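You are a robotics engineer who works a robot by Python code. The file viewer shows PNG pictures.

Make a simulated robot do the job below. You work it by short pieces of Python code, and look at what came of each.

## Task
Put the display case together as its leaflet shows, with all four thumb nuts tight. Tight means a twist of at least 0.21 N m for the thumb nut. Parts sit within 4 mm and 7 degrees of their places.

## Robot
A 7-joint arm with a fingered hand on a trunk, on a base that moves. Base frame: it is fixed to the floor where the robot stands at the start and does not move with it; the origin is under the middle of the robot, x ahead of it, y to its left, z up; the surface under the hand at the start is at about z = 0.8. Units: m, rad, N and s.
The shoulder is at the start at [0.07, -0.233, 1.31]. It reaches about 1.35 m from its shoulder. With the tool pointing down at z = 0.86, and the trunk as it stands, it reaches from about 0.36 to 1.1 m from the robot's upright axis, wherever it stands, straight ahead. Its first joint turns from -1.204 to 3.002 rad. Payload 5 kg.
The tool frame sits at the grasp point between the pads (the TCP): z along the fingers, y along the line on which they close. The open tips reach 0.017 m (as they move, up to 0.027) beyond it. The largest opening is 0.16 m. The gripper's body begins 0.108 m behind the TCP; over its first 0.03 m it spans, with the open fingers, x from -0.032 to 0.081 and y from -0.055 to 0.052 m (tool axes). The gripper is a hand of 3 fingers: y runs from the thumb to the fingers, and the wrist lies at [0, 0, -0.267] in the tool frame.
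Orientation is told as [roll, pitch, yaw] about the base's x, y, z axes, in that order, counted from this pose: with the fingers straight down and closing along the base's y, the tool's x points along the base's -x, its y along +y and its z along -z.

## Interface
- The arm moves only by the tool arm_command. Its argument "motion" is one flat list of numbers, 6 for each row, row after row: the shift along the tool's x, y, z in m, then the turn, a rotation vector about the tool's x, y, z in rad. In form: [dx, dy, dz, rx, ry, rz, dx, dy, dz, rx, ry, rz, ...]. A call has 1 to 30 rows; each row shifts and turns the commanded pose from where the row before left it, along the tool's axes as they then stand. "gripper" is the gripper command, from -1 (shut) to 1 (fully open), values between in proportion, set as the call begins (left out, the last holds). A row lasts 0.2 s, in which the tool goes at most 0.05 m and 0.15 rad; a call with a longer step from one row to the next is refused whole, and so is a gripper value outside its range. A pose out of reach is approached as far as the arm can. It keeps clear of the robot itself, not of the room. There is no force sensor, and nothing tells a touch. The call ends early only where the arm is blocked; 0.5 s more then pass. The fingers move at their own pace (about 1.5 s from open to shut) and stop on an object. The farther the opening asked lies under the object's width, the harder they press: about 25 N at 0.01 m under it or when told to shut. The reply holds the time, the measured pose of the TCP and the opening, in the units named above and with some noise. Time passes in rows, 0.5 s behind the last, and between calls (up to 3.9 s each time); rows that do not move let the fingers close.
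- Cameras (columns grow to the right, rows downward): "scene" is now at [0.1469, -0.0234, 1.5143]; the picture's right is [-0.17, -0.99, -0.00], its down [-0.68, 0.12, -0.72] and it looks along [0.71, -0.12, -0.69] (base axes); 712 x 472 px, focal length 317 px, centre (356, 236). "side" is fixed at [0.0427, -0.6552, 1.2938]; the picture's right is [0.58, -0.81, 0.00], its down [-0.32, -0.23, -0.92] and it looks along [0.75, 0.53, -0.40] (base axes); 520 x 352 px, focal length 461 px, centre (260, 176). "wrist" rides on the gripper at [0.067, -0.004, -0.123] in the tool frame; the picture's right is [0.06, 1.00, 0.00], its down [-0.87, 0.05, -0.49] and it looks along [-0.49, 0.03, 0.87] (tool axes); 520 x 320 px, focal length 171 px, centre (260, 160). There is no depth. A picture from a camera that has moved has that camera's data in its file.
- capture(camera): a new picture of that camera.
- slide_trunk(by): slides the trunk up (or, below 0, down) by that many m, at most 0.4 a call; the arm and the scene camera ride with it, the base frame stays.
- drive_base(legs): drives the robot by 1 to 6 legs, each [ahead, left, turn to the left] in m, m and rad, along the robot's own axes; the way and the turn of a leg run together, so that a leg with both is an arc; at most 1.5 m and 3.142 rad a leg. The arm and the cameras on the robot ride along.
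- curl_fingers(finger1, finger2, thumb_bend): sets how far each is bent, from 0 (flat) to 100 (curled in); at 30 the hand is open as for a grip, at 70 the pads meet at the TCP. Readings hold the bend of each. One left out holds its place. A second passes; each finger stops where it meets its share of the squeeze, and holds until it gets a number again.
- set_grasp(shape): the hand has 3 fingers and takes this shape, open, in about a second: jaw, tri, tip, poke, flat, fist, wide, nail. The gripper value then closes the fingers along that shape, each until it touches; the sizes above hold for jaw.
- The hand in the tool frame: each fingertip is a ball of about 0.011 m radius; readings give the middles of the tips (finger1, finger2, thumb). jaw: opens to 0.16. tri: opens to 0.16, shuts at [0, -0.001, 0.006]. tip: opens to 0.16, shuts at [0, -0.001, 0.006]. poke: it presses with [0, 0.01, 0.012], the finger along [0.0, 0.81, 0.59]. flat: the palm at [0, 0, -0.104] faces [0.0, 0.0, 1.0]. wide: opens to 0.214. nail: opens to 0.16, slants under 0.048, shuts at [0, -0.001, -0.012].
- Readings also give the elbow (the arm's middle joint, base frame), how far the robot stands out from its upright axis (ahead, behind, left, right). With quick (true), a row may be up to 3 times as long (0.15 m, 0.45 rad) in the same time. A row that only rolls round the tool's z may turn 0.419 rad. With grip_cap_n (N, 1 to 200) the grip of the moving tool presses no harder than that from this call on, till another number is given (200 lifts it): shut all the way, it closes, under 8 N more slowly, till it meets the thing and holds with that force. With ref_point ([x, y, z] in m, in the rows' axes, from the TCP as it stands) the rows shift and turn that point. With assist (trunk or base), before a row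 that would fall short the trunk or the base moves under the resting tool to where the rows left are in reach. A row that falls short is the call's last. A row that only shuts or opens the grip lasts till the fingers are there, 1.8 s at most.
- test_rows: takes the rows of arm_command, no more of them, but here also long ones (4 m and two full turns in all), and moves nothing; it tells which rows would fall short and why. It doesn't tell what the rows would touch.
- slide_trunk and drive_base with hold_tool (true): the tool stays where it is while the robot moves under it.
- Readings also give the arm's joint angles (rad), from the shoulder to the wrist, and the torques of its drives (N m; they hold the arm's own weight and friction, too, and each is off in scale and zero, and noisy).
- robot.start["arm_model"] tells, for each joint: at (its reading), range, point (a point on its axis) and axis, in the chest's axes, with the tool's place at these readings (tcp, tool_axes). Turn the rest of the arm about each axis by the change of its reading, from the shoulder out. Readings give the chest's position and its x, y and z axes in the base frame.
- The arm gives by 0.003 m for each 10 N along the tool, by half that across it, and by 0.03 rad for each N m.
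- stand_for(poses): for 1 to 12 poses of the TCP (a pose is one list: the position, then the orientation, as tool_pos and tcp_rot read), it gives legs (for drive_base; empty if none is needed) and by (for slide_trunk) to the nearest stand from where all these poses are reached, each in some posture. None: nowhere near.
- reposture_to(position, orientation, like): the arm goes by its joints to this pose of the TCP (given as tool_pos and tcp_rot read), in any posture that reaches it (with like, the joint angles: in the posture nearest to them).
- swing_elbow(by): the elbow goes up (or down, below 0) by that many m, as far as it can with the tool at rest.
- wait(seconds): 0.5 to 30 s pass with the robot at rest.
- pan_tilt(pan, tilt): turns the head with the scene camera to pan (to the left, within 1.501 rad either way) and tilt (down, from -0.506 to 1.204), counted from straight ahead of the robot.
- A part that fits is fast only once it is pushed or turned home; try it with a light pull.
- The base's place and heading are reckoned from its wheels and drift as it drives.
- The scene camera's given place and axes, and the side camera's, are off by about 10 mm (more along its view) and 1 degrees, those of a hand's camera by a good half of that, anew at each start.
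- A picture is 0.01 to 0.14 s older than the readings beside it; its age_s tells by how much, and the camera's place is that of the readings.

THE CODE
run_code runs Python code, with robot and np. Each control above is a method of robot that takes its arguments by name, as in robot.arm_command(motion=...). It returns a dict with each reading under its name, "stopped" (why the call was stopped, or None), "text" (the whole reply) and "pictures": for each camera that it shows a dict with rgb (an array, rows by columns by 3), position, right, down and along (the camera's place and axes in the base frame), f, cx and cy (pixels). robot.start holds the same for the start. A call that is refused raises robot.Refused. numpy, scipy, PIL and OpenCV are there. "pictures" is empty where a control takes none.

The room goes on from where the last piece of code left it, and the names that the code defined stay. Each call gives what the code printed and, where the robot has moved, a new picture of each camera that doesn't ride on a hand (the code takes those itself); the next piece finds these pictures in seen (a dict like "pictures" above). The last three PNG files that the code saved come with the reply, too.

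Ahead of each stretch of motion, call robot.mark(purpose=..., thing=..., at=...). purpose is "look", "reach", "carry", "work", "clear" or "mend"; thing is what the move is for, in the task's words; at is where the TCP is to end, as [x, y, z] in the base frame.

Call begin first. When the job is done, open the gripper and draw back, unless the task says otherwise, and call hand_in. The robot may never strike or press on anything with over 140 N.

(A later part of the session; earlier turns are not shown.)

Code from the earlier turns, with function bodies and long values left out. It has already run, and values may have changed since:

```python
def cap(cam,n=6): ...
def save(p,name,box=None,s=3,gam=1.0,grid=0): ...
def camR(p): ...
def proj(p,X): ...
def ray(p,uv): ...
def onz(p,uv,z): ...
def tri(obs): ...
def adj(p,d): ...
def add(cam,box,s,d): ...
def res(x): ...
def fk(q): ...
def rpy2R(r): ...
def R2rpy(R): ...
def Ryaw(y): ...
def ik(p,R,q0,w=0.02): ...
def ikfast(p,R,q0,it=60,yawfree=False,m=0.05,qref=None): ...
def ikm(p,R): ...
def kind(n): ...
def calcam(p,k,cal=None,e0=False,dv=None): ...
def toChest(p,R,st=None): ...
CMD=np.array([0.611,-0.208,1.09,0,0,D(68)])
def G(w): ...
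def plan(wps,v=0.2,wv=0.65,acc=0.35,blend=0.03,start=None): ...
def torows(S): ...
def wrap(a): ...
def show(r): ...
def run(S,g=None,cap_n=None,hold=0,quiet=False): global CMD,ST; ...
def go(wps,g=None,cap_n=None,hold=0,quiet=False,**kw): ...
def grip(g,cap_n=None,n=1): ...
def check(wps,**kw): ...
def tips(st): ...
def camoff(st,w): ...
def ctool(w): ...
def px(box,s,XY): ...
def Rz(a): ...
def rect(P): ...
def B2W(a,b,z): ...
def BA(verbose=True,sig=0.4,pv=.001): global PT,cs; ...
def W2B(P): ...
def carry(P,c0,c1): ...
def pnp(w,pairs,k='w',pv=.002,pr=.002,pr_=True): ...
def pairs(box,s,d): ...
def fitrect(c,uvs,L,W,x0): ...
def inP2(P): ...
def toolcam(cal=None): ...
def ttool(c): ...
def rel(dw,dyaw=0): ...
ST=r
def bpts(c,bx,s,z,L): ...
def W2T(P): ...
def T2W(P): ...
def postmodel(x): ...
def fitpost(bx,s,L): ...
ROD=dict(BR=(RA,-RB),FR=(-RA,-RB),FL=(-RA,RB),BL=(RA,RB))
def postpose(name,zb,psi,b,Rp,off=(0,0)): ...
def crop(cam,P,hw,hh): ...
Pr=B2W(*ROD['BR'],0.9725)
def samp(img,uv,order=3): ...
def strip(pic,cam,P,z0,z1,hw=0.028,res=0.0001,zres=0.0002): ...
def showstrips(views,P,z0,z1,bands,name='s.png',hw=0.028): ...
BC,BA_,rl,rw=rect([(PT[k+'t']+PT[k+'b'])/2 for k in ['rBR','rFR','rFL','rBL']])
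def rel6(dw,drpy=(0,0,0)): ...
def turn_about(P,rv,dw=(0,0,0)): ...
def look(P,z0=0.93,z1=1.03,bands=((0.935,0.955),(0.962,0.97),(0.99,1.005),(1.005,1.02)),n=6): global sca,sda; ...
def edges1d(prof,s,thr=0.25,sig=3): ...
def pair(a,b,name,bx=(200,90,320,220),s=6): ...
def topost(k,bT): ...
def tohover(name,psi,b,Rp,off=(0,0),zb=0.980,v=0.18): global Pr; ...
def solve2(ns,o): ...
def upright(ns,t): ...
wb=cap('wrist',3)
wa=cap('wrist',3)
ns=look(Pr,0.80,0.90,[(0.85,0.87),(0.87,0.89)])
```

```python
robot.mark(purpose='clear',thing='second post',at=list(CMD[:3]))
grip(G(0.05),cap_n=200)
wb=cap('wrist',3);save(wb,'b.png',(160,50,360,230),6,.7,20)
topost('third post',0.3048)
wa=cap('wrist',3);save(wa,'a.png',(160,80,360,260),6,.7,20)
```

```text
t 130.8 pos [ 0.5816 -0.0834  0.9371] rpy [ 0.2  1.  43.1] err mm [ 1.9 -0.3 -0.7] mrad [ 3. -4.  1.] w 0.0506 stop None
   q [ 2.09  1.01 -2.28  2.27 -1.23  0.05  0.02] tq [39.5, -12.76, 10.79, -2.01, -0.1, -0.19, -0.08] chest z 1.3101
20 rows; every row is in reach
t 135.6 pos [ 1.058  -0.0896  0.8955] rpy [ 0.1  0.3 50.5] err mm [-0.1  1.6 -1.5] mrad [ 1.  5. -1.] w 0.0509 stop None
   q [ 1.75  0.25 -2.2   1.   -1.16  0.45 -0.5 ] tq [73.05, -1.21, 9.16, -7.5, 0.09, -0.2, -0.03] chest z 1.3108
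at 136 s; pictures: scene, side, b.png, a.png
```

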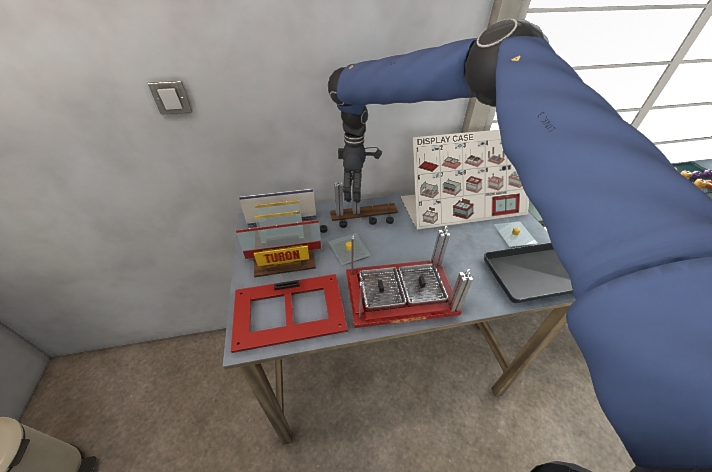

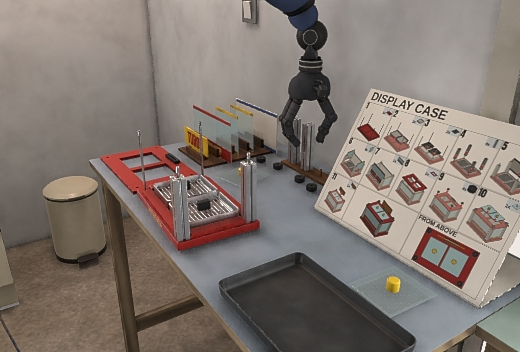

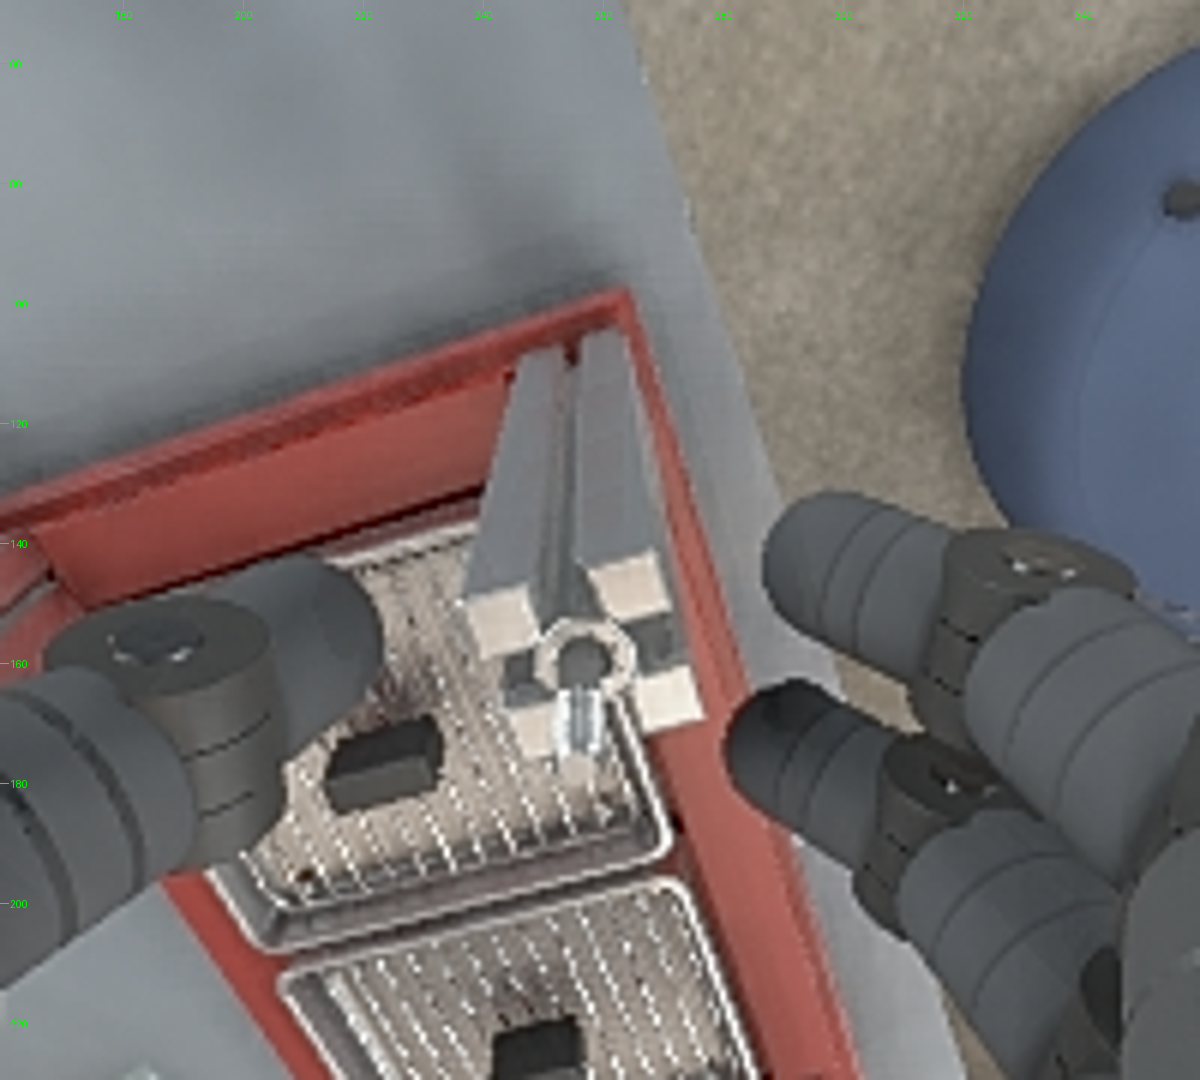

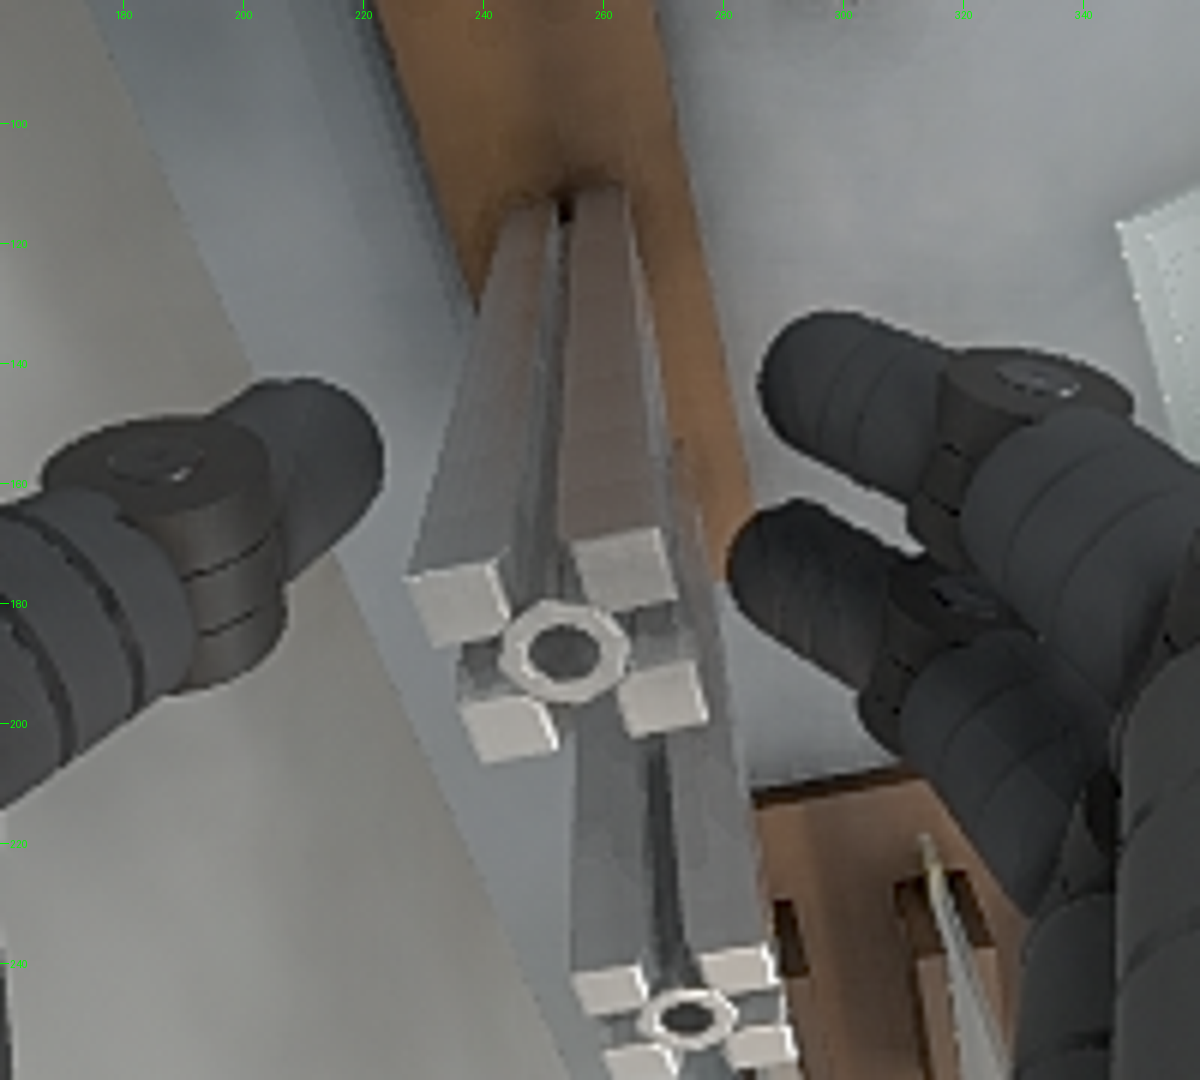

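```python
def settle(maxn=4):
    for i in range(maxn):
        f0=np.array(ST['fingertips']);run(np.array([CMD]),hold=2,quiet=True);print(ST['t'],ST['gripper_width'],ST['fingertips'])
        if np.abs(np.array(ST['fingertips'])-f0)[:,1].max()<0.0012: break
grip(-1,cap_n=200);print(ST['fingertips'],ST['bend'])
settle()
wa=cap('wrist',3)
robot.mark(purpose='carry',thing='third post',at=list(B2W(*ROD['FL'],0.905)))
go([rel([0,0,0.025]),rel([0,0,0.13])],v=[0.06,0.18],blend=0.01);print(ST['fingertips'])
wb=cap('wrist',3);pair(wa,wb,'a.png')
```

```text
t 137.5 pos [ 1.0582 -0.0895  0.8954] rpy [ 0.1  0.3 50.5] err mm [ 0.1  1.7 -1.6] mrad [ 1.  5. -1.] w 0.0142 stop None
   q [ 1.75  0.25 -2.2   1.   -1.16  0.45 -0.5 ] tq [73.64, 0.27, 9.2, -7.78, 0.03, -0.22, 0.06] chest z 1.3108
[[0.0154, 0.0194, 0.0074], [-0.0152, 0.0118, 0.0063], [-0.0005, -0.0221, 0.0047]] [65.0, 70.0, 65.0]
138.3 0.0115 [[0.0154, 0.0194, 0.0074], [-0.0154, -0.0005, 0.0024], [-0.0001, -0.0177, 0.0028]]
138.8 0.0108 [[0.0154, 0.0194, 0.0074], [-0.015, 0.0009, 0.0024], [-0.0003, -0.0172, 0.0043]]
139.3 0.0108 [[0.0154, 0.0194, 0.0074], [-0.015, 0.0009, 0.0024], [-0.0003, -0.0172, 0.0043]]
t 141.2 pos [ 1.0599 -0.0916  1.0256] rpy [ 0.1  0.3 50.5] err mm [ 1.8 -0.4 -1.4] mrad [ 1.  5. -1.] w 0.0094 stop None
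   q [ 1.89  0.25 -2.18  1.   -1.29  0.53 -0.55] tq [72.97, -1.51, 8.98, -8.56, -0.21, -0.06, -0.12] chest z 1.3108
[[0.015, 0.0212, 0.006], [-0.0141, -0.0003, 0.003], [-0.0002, -0.0163, 0.0048]]
at 141 s; pictures: scene, side, a.png
```

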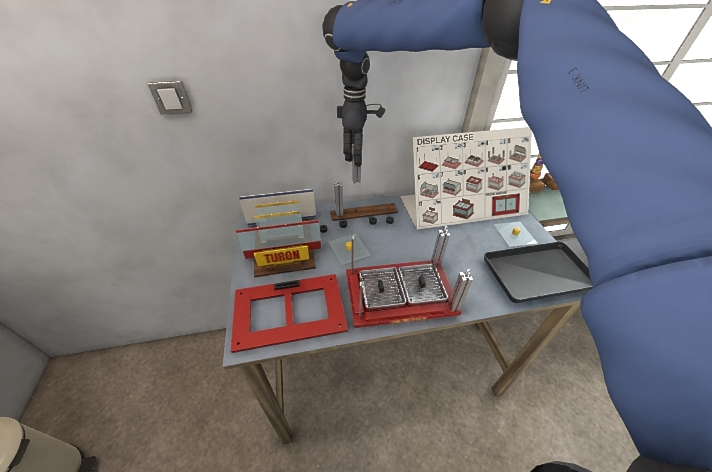

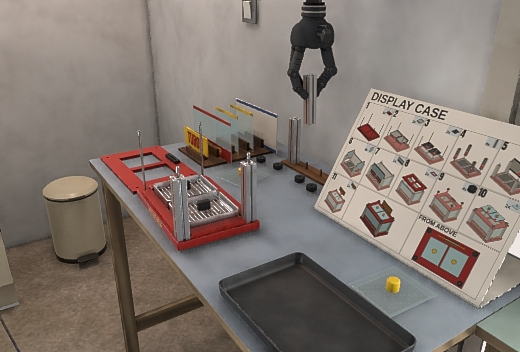

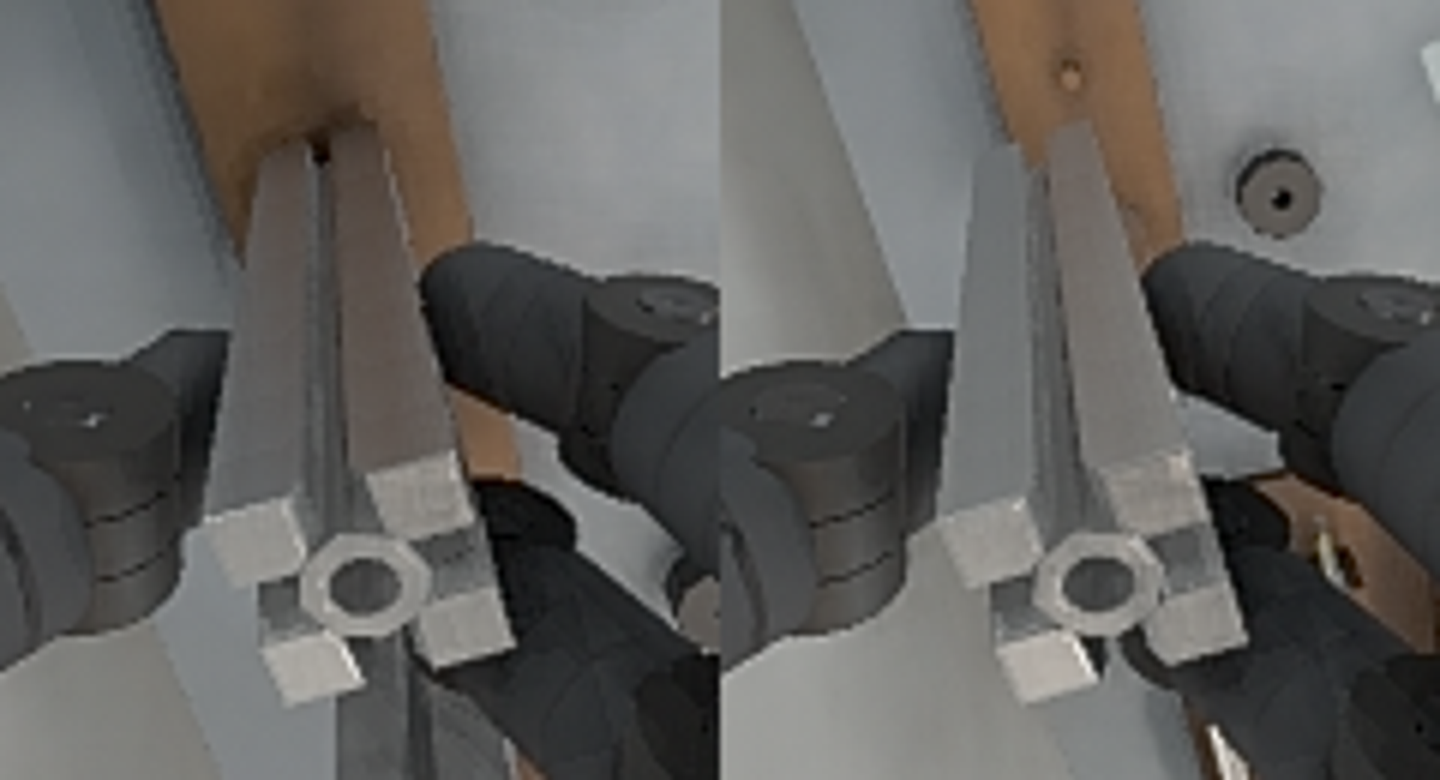

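```python
x,b,Rp=fitpost((200,90),6,[(213,518),(468,445),(530,645),(299,707),(378,583),(261,149),(370,119)])
tohover('FL',BA_+np.pi/2,b,Rp,zb=0.978)
wa=cap('wrist',4);save(wa,'a.png',(160,50,360,230),6,.7,20);print(ST['fingertips'])
ns=look(Pr)
```

```text
top [  8.3   4.9 -42.7] bottom [ 5.6 -1.4 86.7] rot deg [  2.98  -0.67 -20.6 ] rms 0.35
[0.6888 0.1402 1.0645] [ 2.7919  1.1878 44.0815]
16 rows; every row is in reach
t 145.6 pos [0.69   0.1415 1.063 ] rpy [ 3.1  1.2 44.1] err mm [ 1.2  1.3 -1.5] mrad [5. 0. 1.] w 0.0095 stop None
   q [ 2.13  0.57 -2.    2.24 -1.2   0.35  0.46] tq [48.69, -4.19, 11.72, -5.28, 0.08, -0.13, 0.01] chest z 1.3127
[[0.0151, 0.0194, 0.007], [-0.0152, 0.0003, 0.0022], [-0.0002, -0.0163, 0.0048]]
n [-0.5838 -0.8119  0.    ]
  band 0.935 0.955 -23.7(+1) -5.2(-2) -2.7(+2) 2.0(+5) 9.3(-3)
  band 0.962 0.97 -26.0(+2) -10.0(+3) -1.2(-3) 1.5(+6) 4.3(-3)
  band 0.99 1.005 -23.5(+1) -21.0(-2) -14.4(+3) 0.3(-3) 3.6(+3) 13.5(-1) 15.9(+2) 18.3(-2) 20.5(+1) 22.5(-1) 24.7(+1) 27.2(-1)
  band 1.005 1.02 -21.2(-3) -18.6(+2) -14.6(+3) -12.0(-1) -0.0(-3) 3.4(+2) 9.9(+1) 13.1(-1)
n [ 0.7696 -0.6386  0.    ]
  band 0.935 0.955 -3.2(-3) -0.4(+4) 2.2(-1)
  band 0.962 0.97 -3.5(+6) -0.8(-10) 2.0(+5)
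  band 0.99 1.005 -13.5(+1) -10.9(-2) -8.0(+3) 1.2(-1) 3.3(+1) 5.5(-3) 8.1(+3) 17.0(-3)
  band 1.005 1.02 -7.1(+3) 1.1(-2) 3.3(+4) 5.7(-6) 8.2(+5) 10.9(-2) 14.0(+3) 16.9(-6)
at 146 s; pictures: scene, side, a.png, s.png
```

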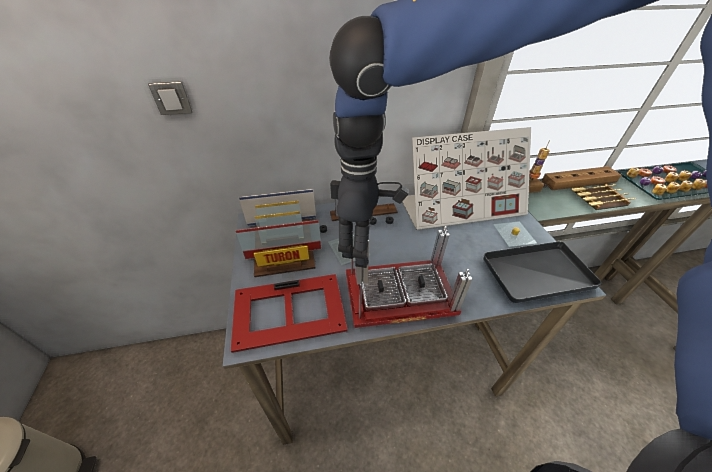

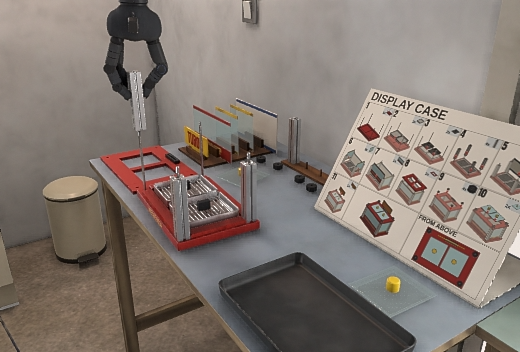

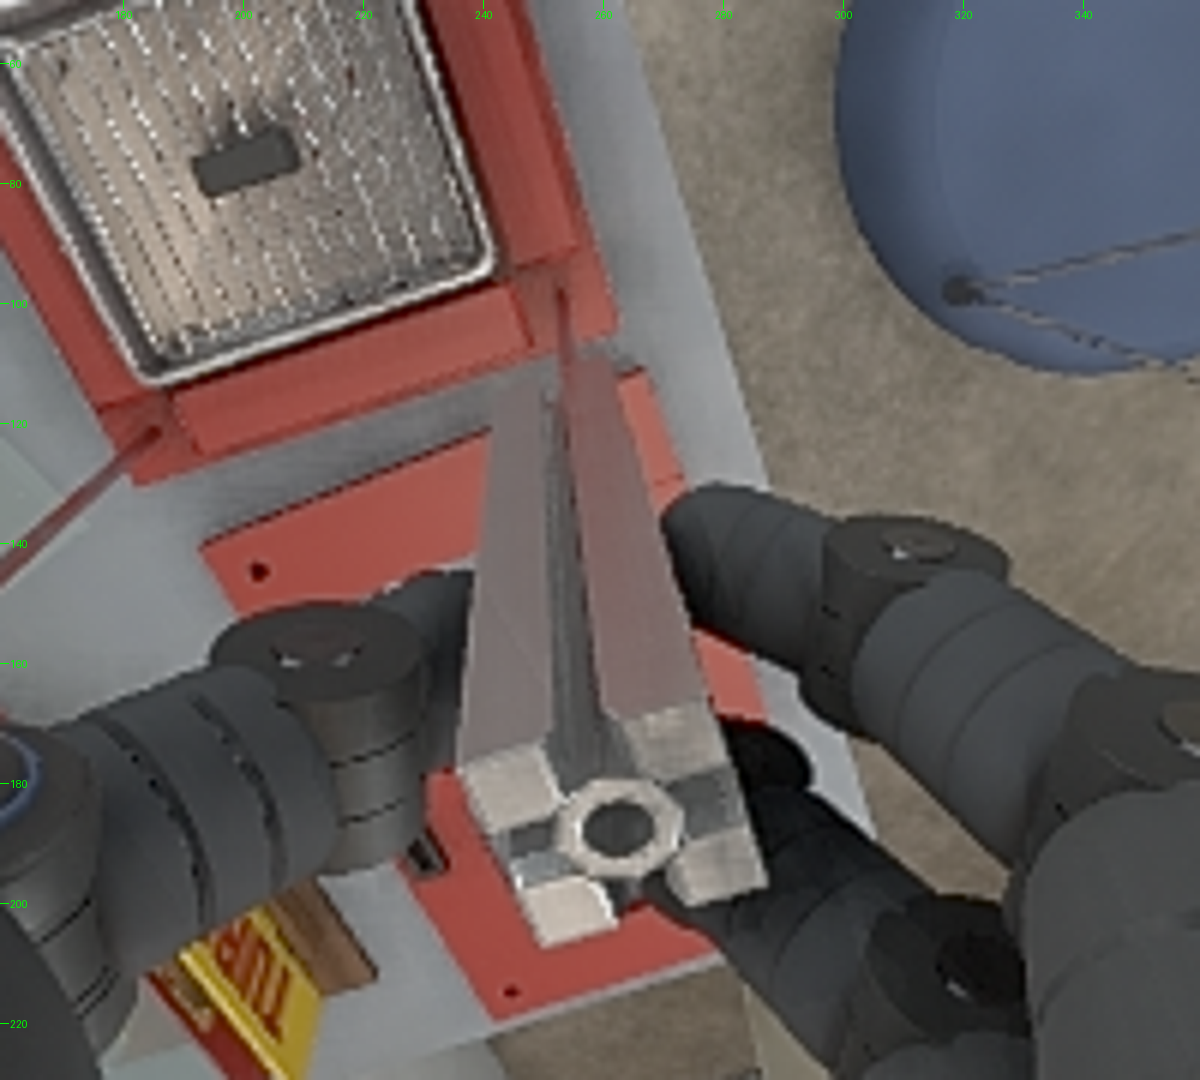

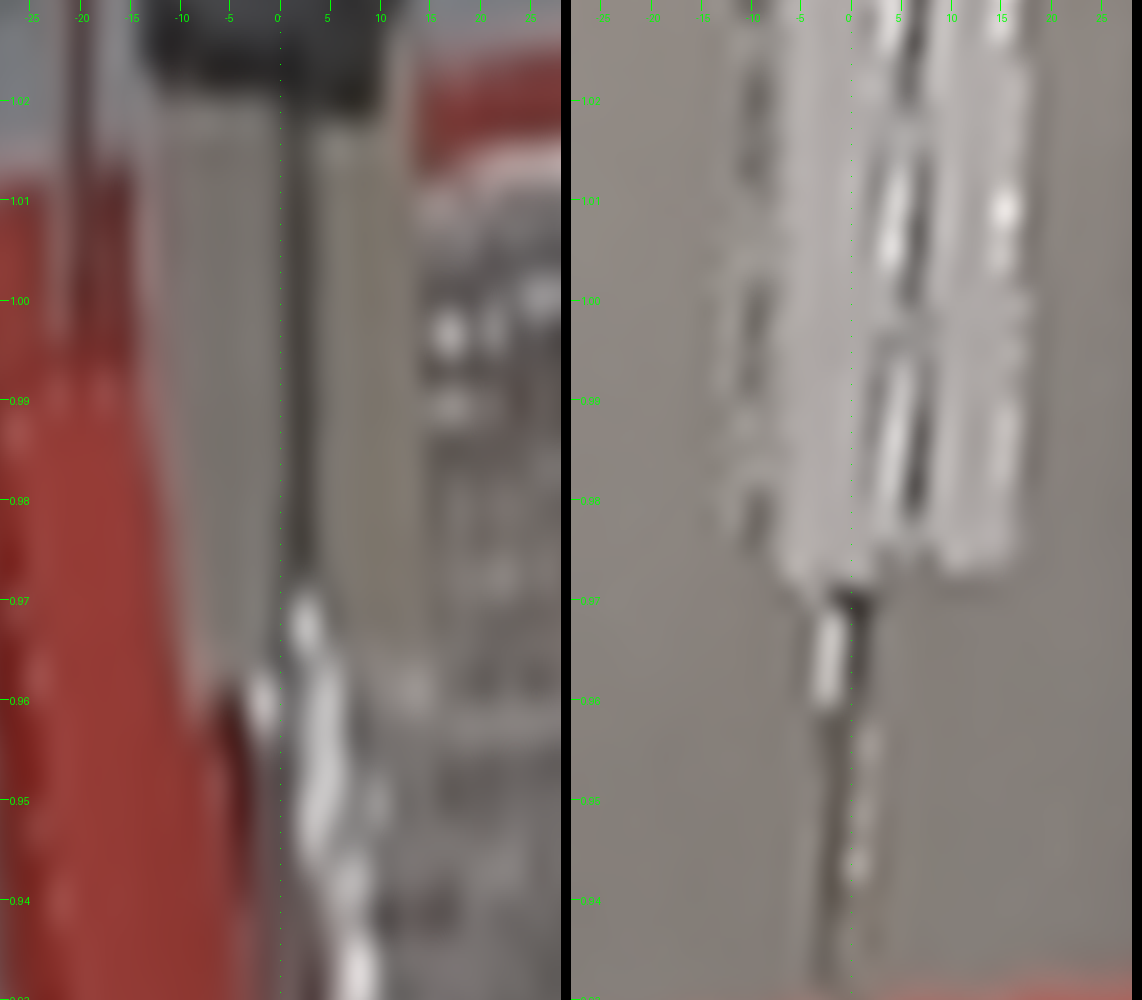

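```python
o=solve2(ns,[-.1,2.7]);print(o)
x,b,Rp=fitpost((160,50),6,[(457,766),(708,697),(769,886),(541,950),(618,828),(502,378),(611,348)])
c=calcam(wa,'w');p,R=ttool(c);print('bottom',(p+R@b-Pr)*1e3,np.degrees(R2rpy(R@Rp)))
go([rel6(-o*1e-3*0.8+[0,0,-0.001])],v=0.012,hold=1)
ns=look(Pr)
```

```text
[ 2.2614 -1.5029  0.    ]
top [  6.9   5.1 -41.7] bottom [ 7.6 -1.3 87.6] rot deg [  2.76   0.86 -20.72] rms 0.41
bottom [-0.9771  1.1861  2.3598] [ 0.7181  1.288  64.8624]
t 146.3 pos [0.6881 0.1411 1.0629] rpy [ 3.1  1.2 44.1] err mm [ 1.1 -0.3 -0.6] mrad [5. 0. 1.] w 0.0095 stop None
   q [ 2.13  0.57 -1.99  2.24 -1.2   0.35  0.46] tq [48.16, -4.08, 11.52, -5.46, 0.18, -0.2, -0.1] chest z 1.3127
n [-0.5838 -0.8119  0.    ]
  band 0.935 0.955 -23.7(+1) -5.2(-2) -2.6(+2) 1.7(+5) 9.2(-3)
  band 0.962 0.97 -25.9(+2) -9.9(+3) -7.1(-1) 1.3(+2) 4.4(-1) 19.2(-1)
  band 0.99 1.005 -23.5(+1) -20.9(-2) -12.4(+2) -2.1(+1) 0.7(-4) 4.4(+3) 18.1(-2)
  band 1.005 1.02 -21.2(-3) -18.5(+2) -10.3(+1) 0.5(-3) 4.4(+3) 7.5(-1) 11.0(+2) 14.7(-1)
n [ 0.7696 -0.6386  0.    ]
  band 0.935 0.955 -3.2(-3) -0.4(+4) 2.2(-1)
  band 0.962 0.97 -3.5(+6) -0.8(-9) 2.0(+5)
  band 0.99 1.005 -13.4(-2) -9.3(+3) -0.8(-1) 3.2(-3) 5.8(+4) 15.1(-4)
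  band 1.005 1.02 -9.4(+3) -1.2(-2) 1.1(+4) 3.5(-6) 6.0(+6) 8.7(-2) 11.8(+3) 14.7(-6)
at 146 s; pictures: scene, side, s.png
```

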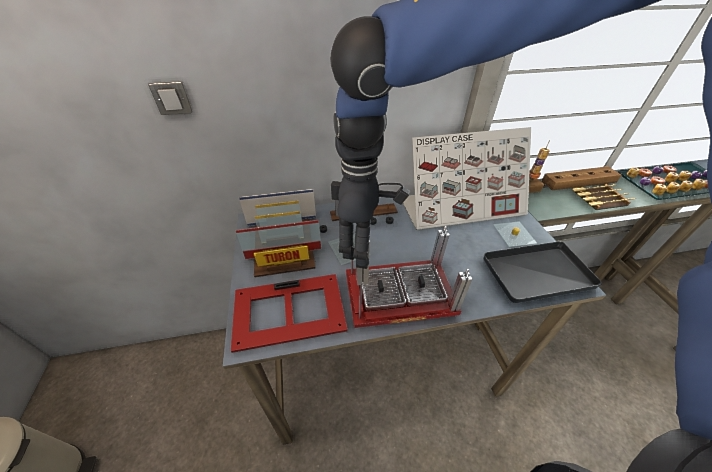

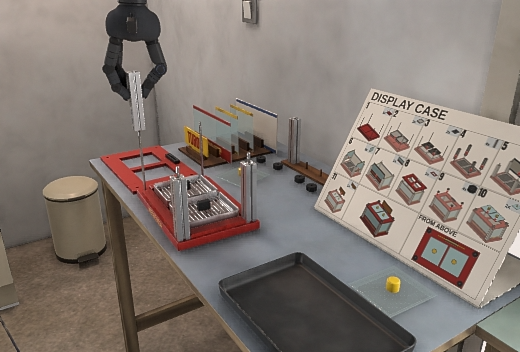

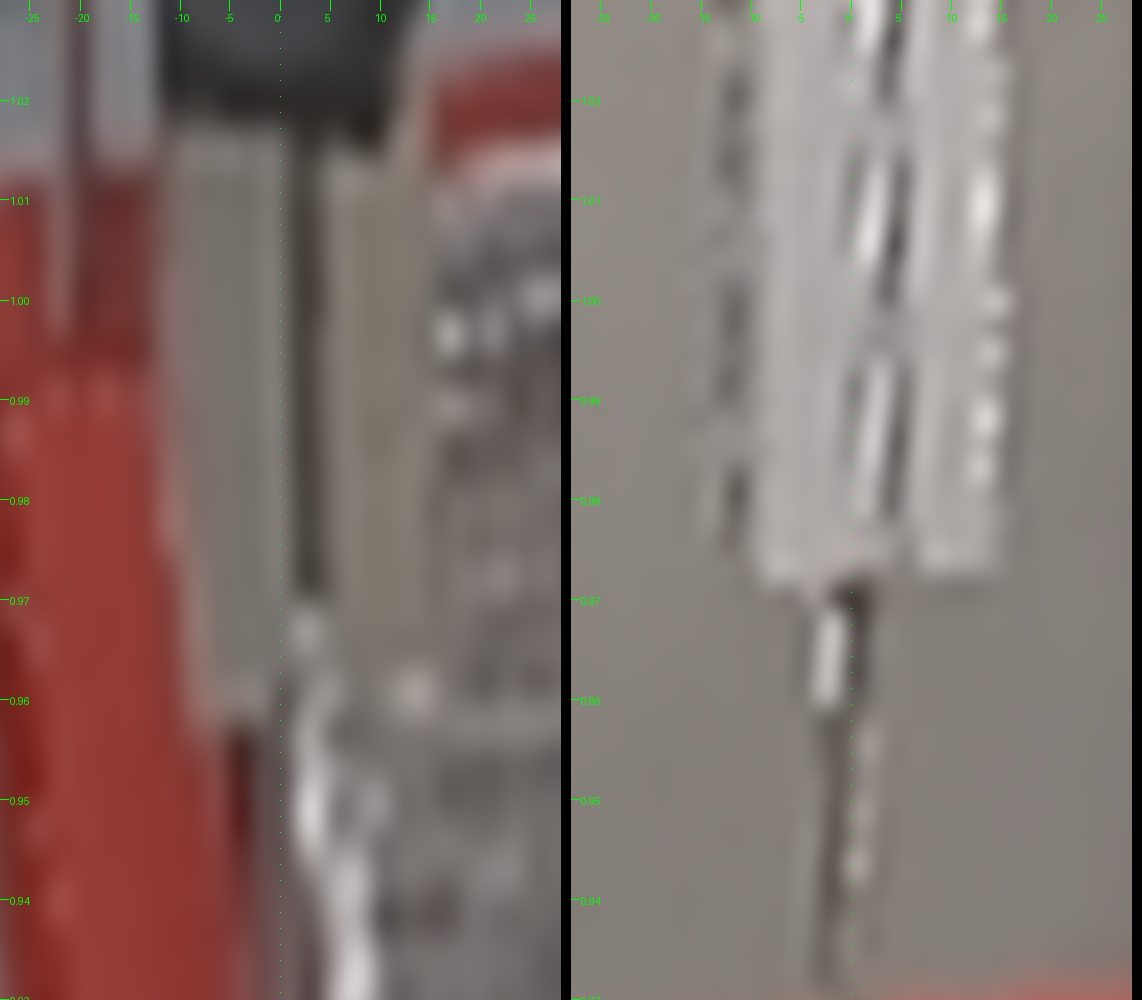

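```python
o=solve2(ns,[1.1,0.8]);print(o)
wa=cap('wrist',3)
d=-o*1e-3*0.85
go([rel6(d+[0,0,-0.001]),rel6(d+[0,0,-0.024])],v=[0.005,0.016],blend=0.0005)
wb=cap('wrist',3);pair(wa,wb,'a.png');print(ST['fingertips'])
ns=look(Pr,0.92,1.02,((0.925,0.94),(0.962,0.97),(0.975,0.99),(0.99,1.005)))
```

```text
[-0.0531 -1.3167  0.    ]
t 148.4 pos [0.6877 0.1436 1.0381] rpy [ 3.1  1.2 44.1] err mm [ 0.6  1.1 -1.4] mrad [5. 0. 1.] w 0.0084 stop None
   q [ 2.1   0.56 -2.01  2.25 -1.18  0.3   0.47] tq [49.51, -4.05, 11.57, -4.42, 0.02, 0.11, 0.07] chest z 1.3122
[[0.0151, 0.0194, 0.007], [-0.0141, 0.0016, 0.0035], [-0.0002, -0.0163, 0.0048]]
n [-0.584  -0.8117  0.    ]
  band 0.925 0.94 4.4(+8) 8.9(-4)
  band 0.962 0.97 -26.0(+2) -14.4(+2) -3.8(+1) -1.0(-5) 2.2(+3)
  band 0.975 0.99 -27.3(+1) -14.6(+2) -1.3(-4) 1.9(+3)
  band 0.99 1.005 -23.7(+1) -21.1(-2) -18.1(+1) -14.5(-2) 9.6(+3) 13.2(+2) 15.9(-2) 18.2(+1) 20.3(-1)
n [ 0.7696 -0.6386  0.    ]
  band 0.925 0.94 -3.8(-2) -1.0(+1) 2.8(+1)
  band 0.962 0.97 -16.6(+1) -14.0(-3) -10.6(+3) -1.2(-3) 1.2(+3) 3.5(-3) 6.0(+3) 14.8(-3)
  band 0.975 0.99 -13.9(-2) -10.5(+3) -1.8(-2) 0.5(+4) 2.9(-7) 5.4(+5) 8.1(-2) 11.1(+2) 14.1(-5)
  band 0.99 1.005 -13.6(-2) -10.4(+3) -0.0(+2) 2.4(-6) 5.0(+6) 7.8(-2) 11.0(+3) 13.9(-5)
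at 148 s; pictures: scene, side, a.png, s.png
```

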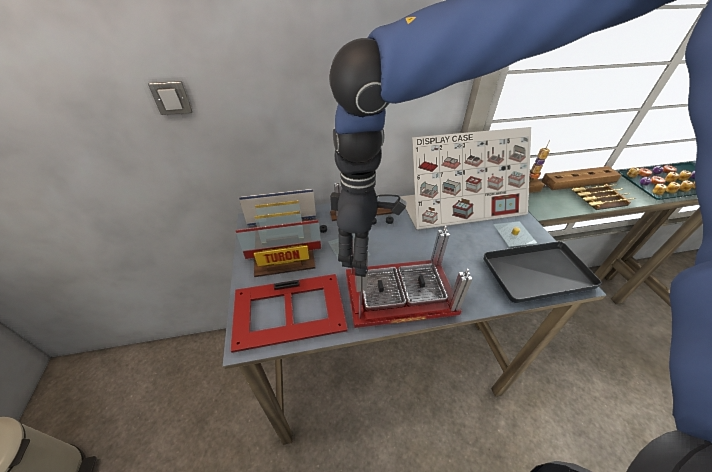

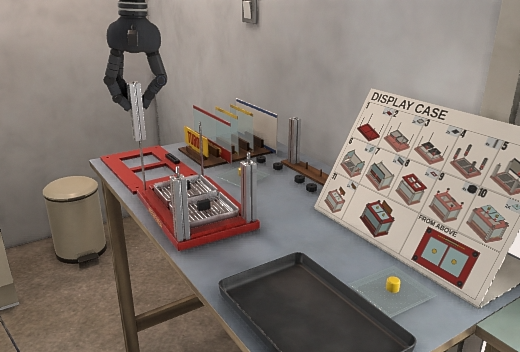

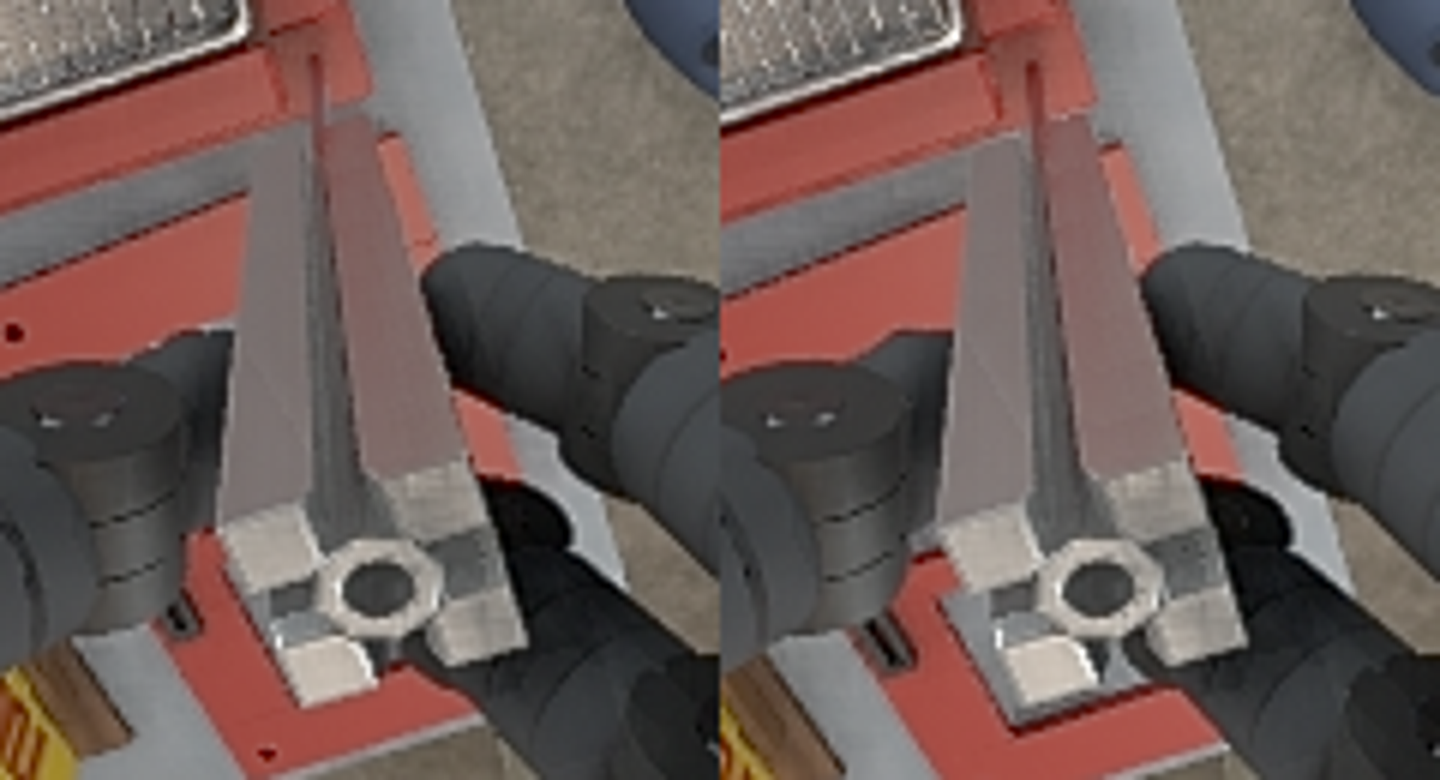

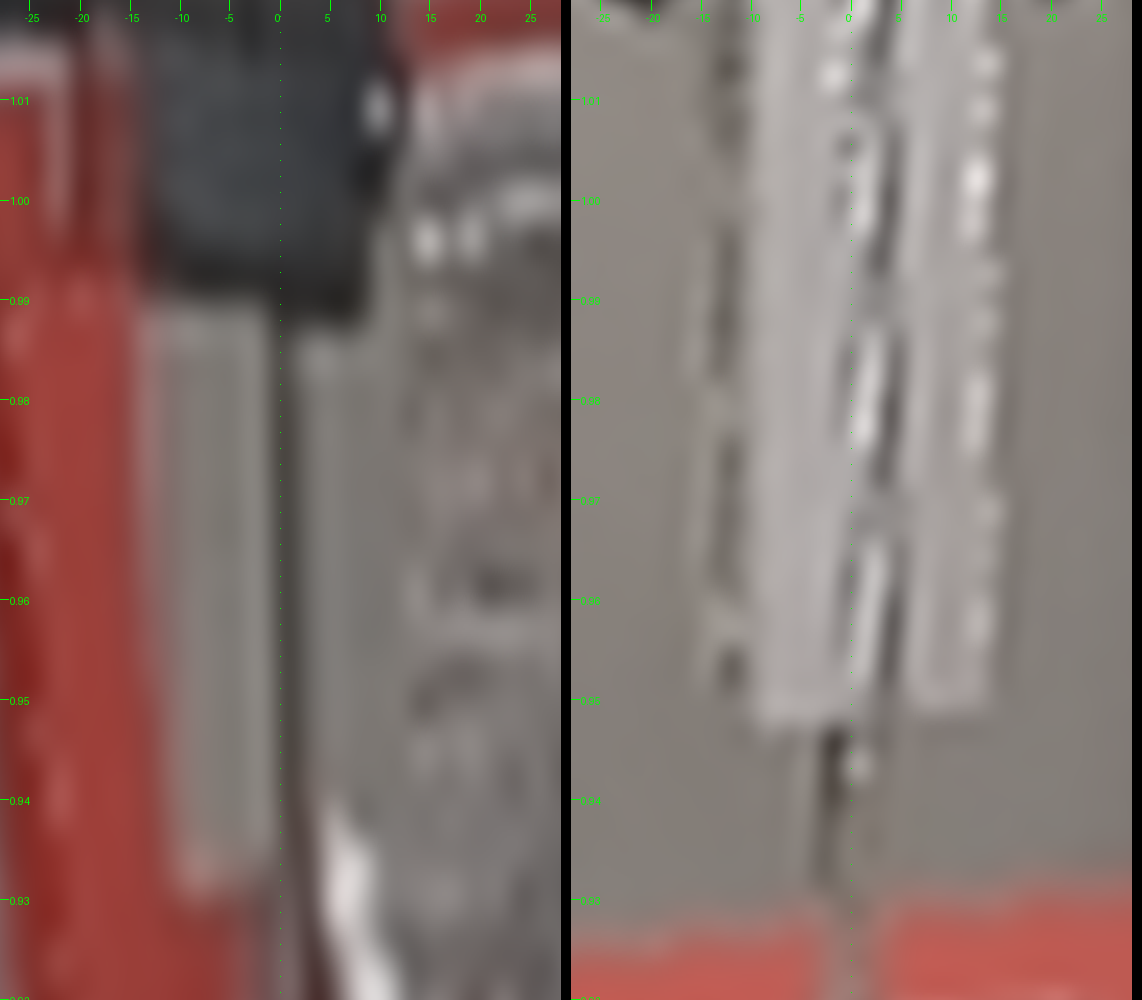

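```python
d=np.array([0.0001,-0.0012,0])
go([rel6(d+[0,0,-0.015]),rel6(d+[0,0,-0.118]),rel6(d+[0,0,-0.1315])],v=[0.03,0.07,0.02],blend=0.005)
wa=cap('wrist',3);save(wa,'a.png',(160,50,360,240),6,.7,20)
```

```text
t 151.5 pos [0.6885 0.1419 0.9082] rpy [ 2.9  1.1 44.1] err mm [1.3 0.6 0.2] mrad [ 1. -1.  1.] w 0.0085 stop None
   q [ 1.91  0.52 -2.12  2.21 -1.1   0.08  0.44] tq [50.12, -2.72, 11.51, -1.74, 0.37, -0.05, 0.02] chest z 1.3129
at 152 s; pictures: scene, side, a.png
```

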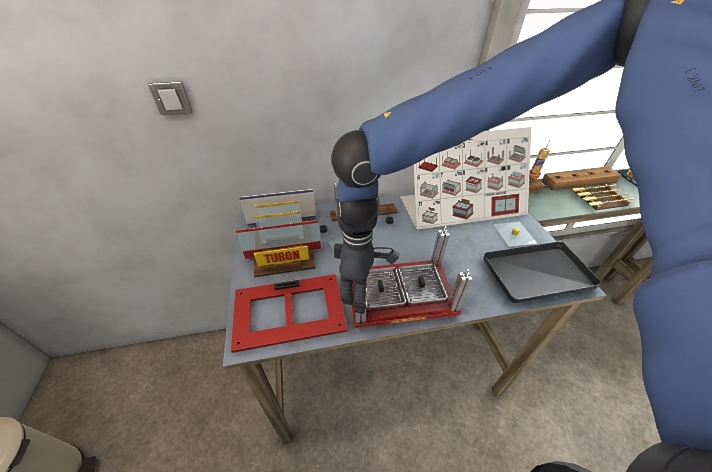

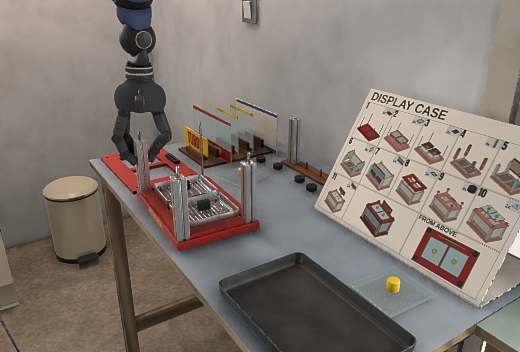

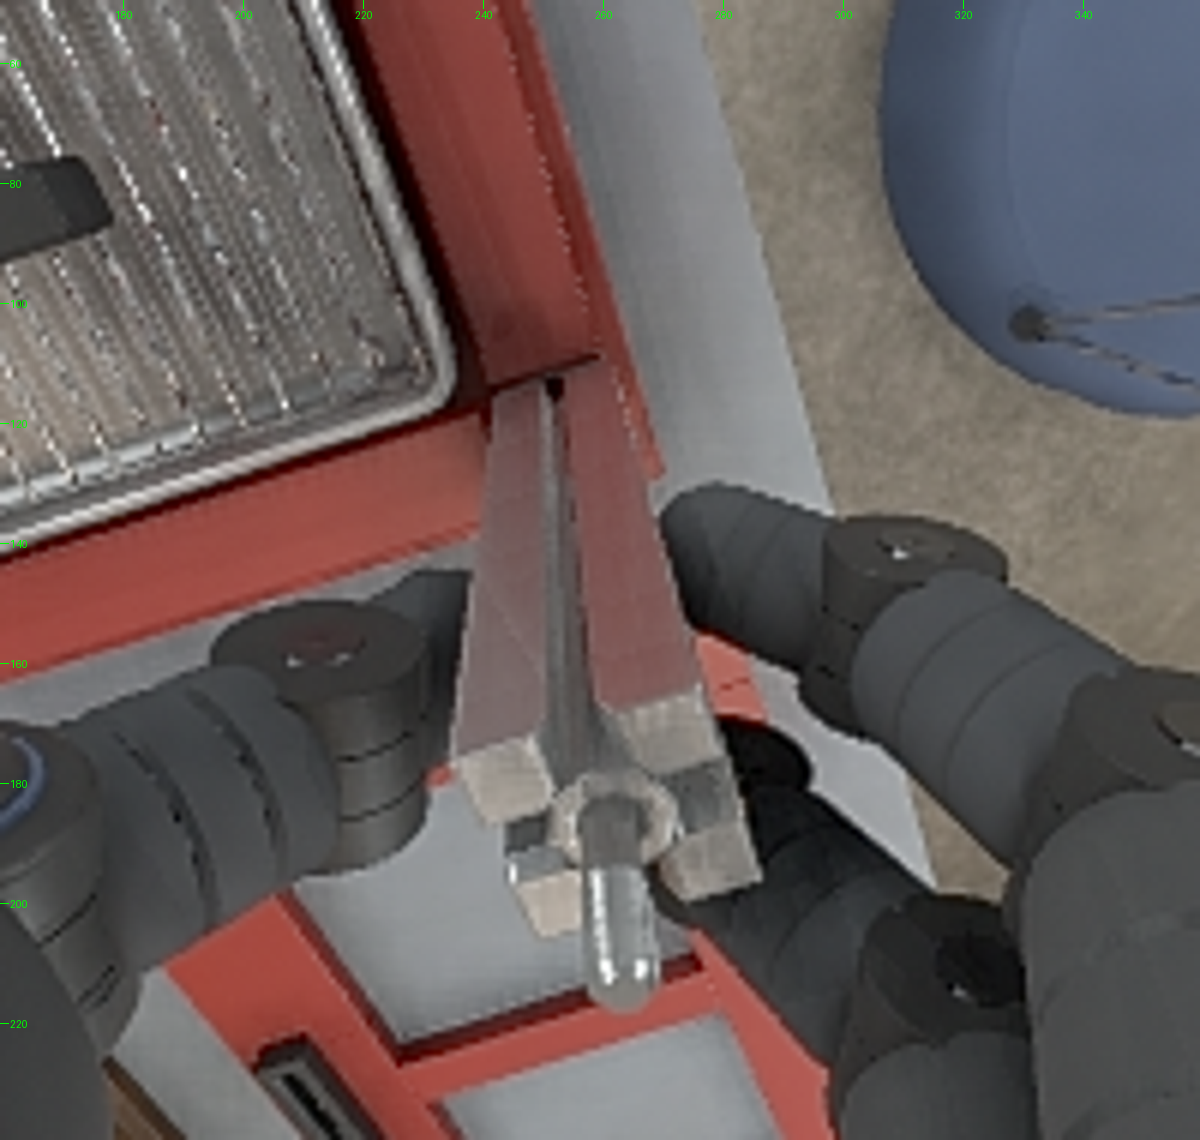

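```python
robot.mark(purpose='clear',thing='third post',at=list(CMD[:3]))
grip(G(0.05),cap_n=200)
wb=cap('wrist',3);save(wb,'b.png',(160,50,360,240),6,.7,20);wFL=wb
topost('fourth post',0.3648)
wa=cap('wrist',3);save(wa,'a.png',(160,80,400,300),5.5,.7,20)
```

```text
t 152.9 pos [0.688  0.1445 0.908 ] rpy [ 3.   1.2 44.1] err mm [0.8 3.2 0. ] mrad [ 3.  0. -0.] w 0.0508 stop None
   q [ 1.91  0.52 -2.12  2.21 -1.1   0.08  0.44] tq [52.21, -2.4, 11.89, -1.39, 0.01, -0.03, 0.0] chest z 1.3128
20 rows; every row is in reach
t 158.0 pos [ 1.0822 -0.033   0.8961] rpy [ 0.2  0.1 50.5] err mm [ 1.7  2.5 -0.9] mrad [ 3.  2. -2.] w 0.051 stop None
   q [ 1.75  0.17 -2.21  0.98 -1.14  0.48 -0.43] tq [73.89, 0.59, 8.95, -7.85, -0.07, -0.19, -0.04] chest z 1.3114
at 158 s; pictures: scene, side, b.png, a.png
```

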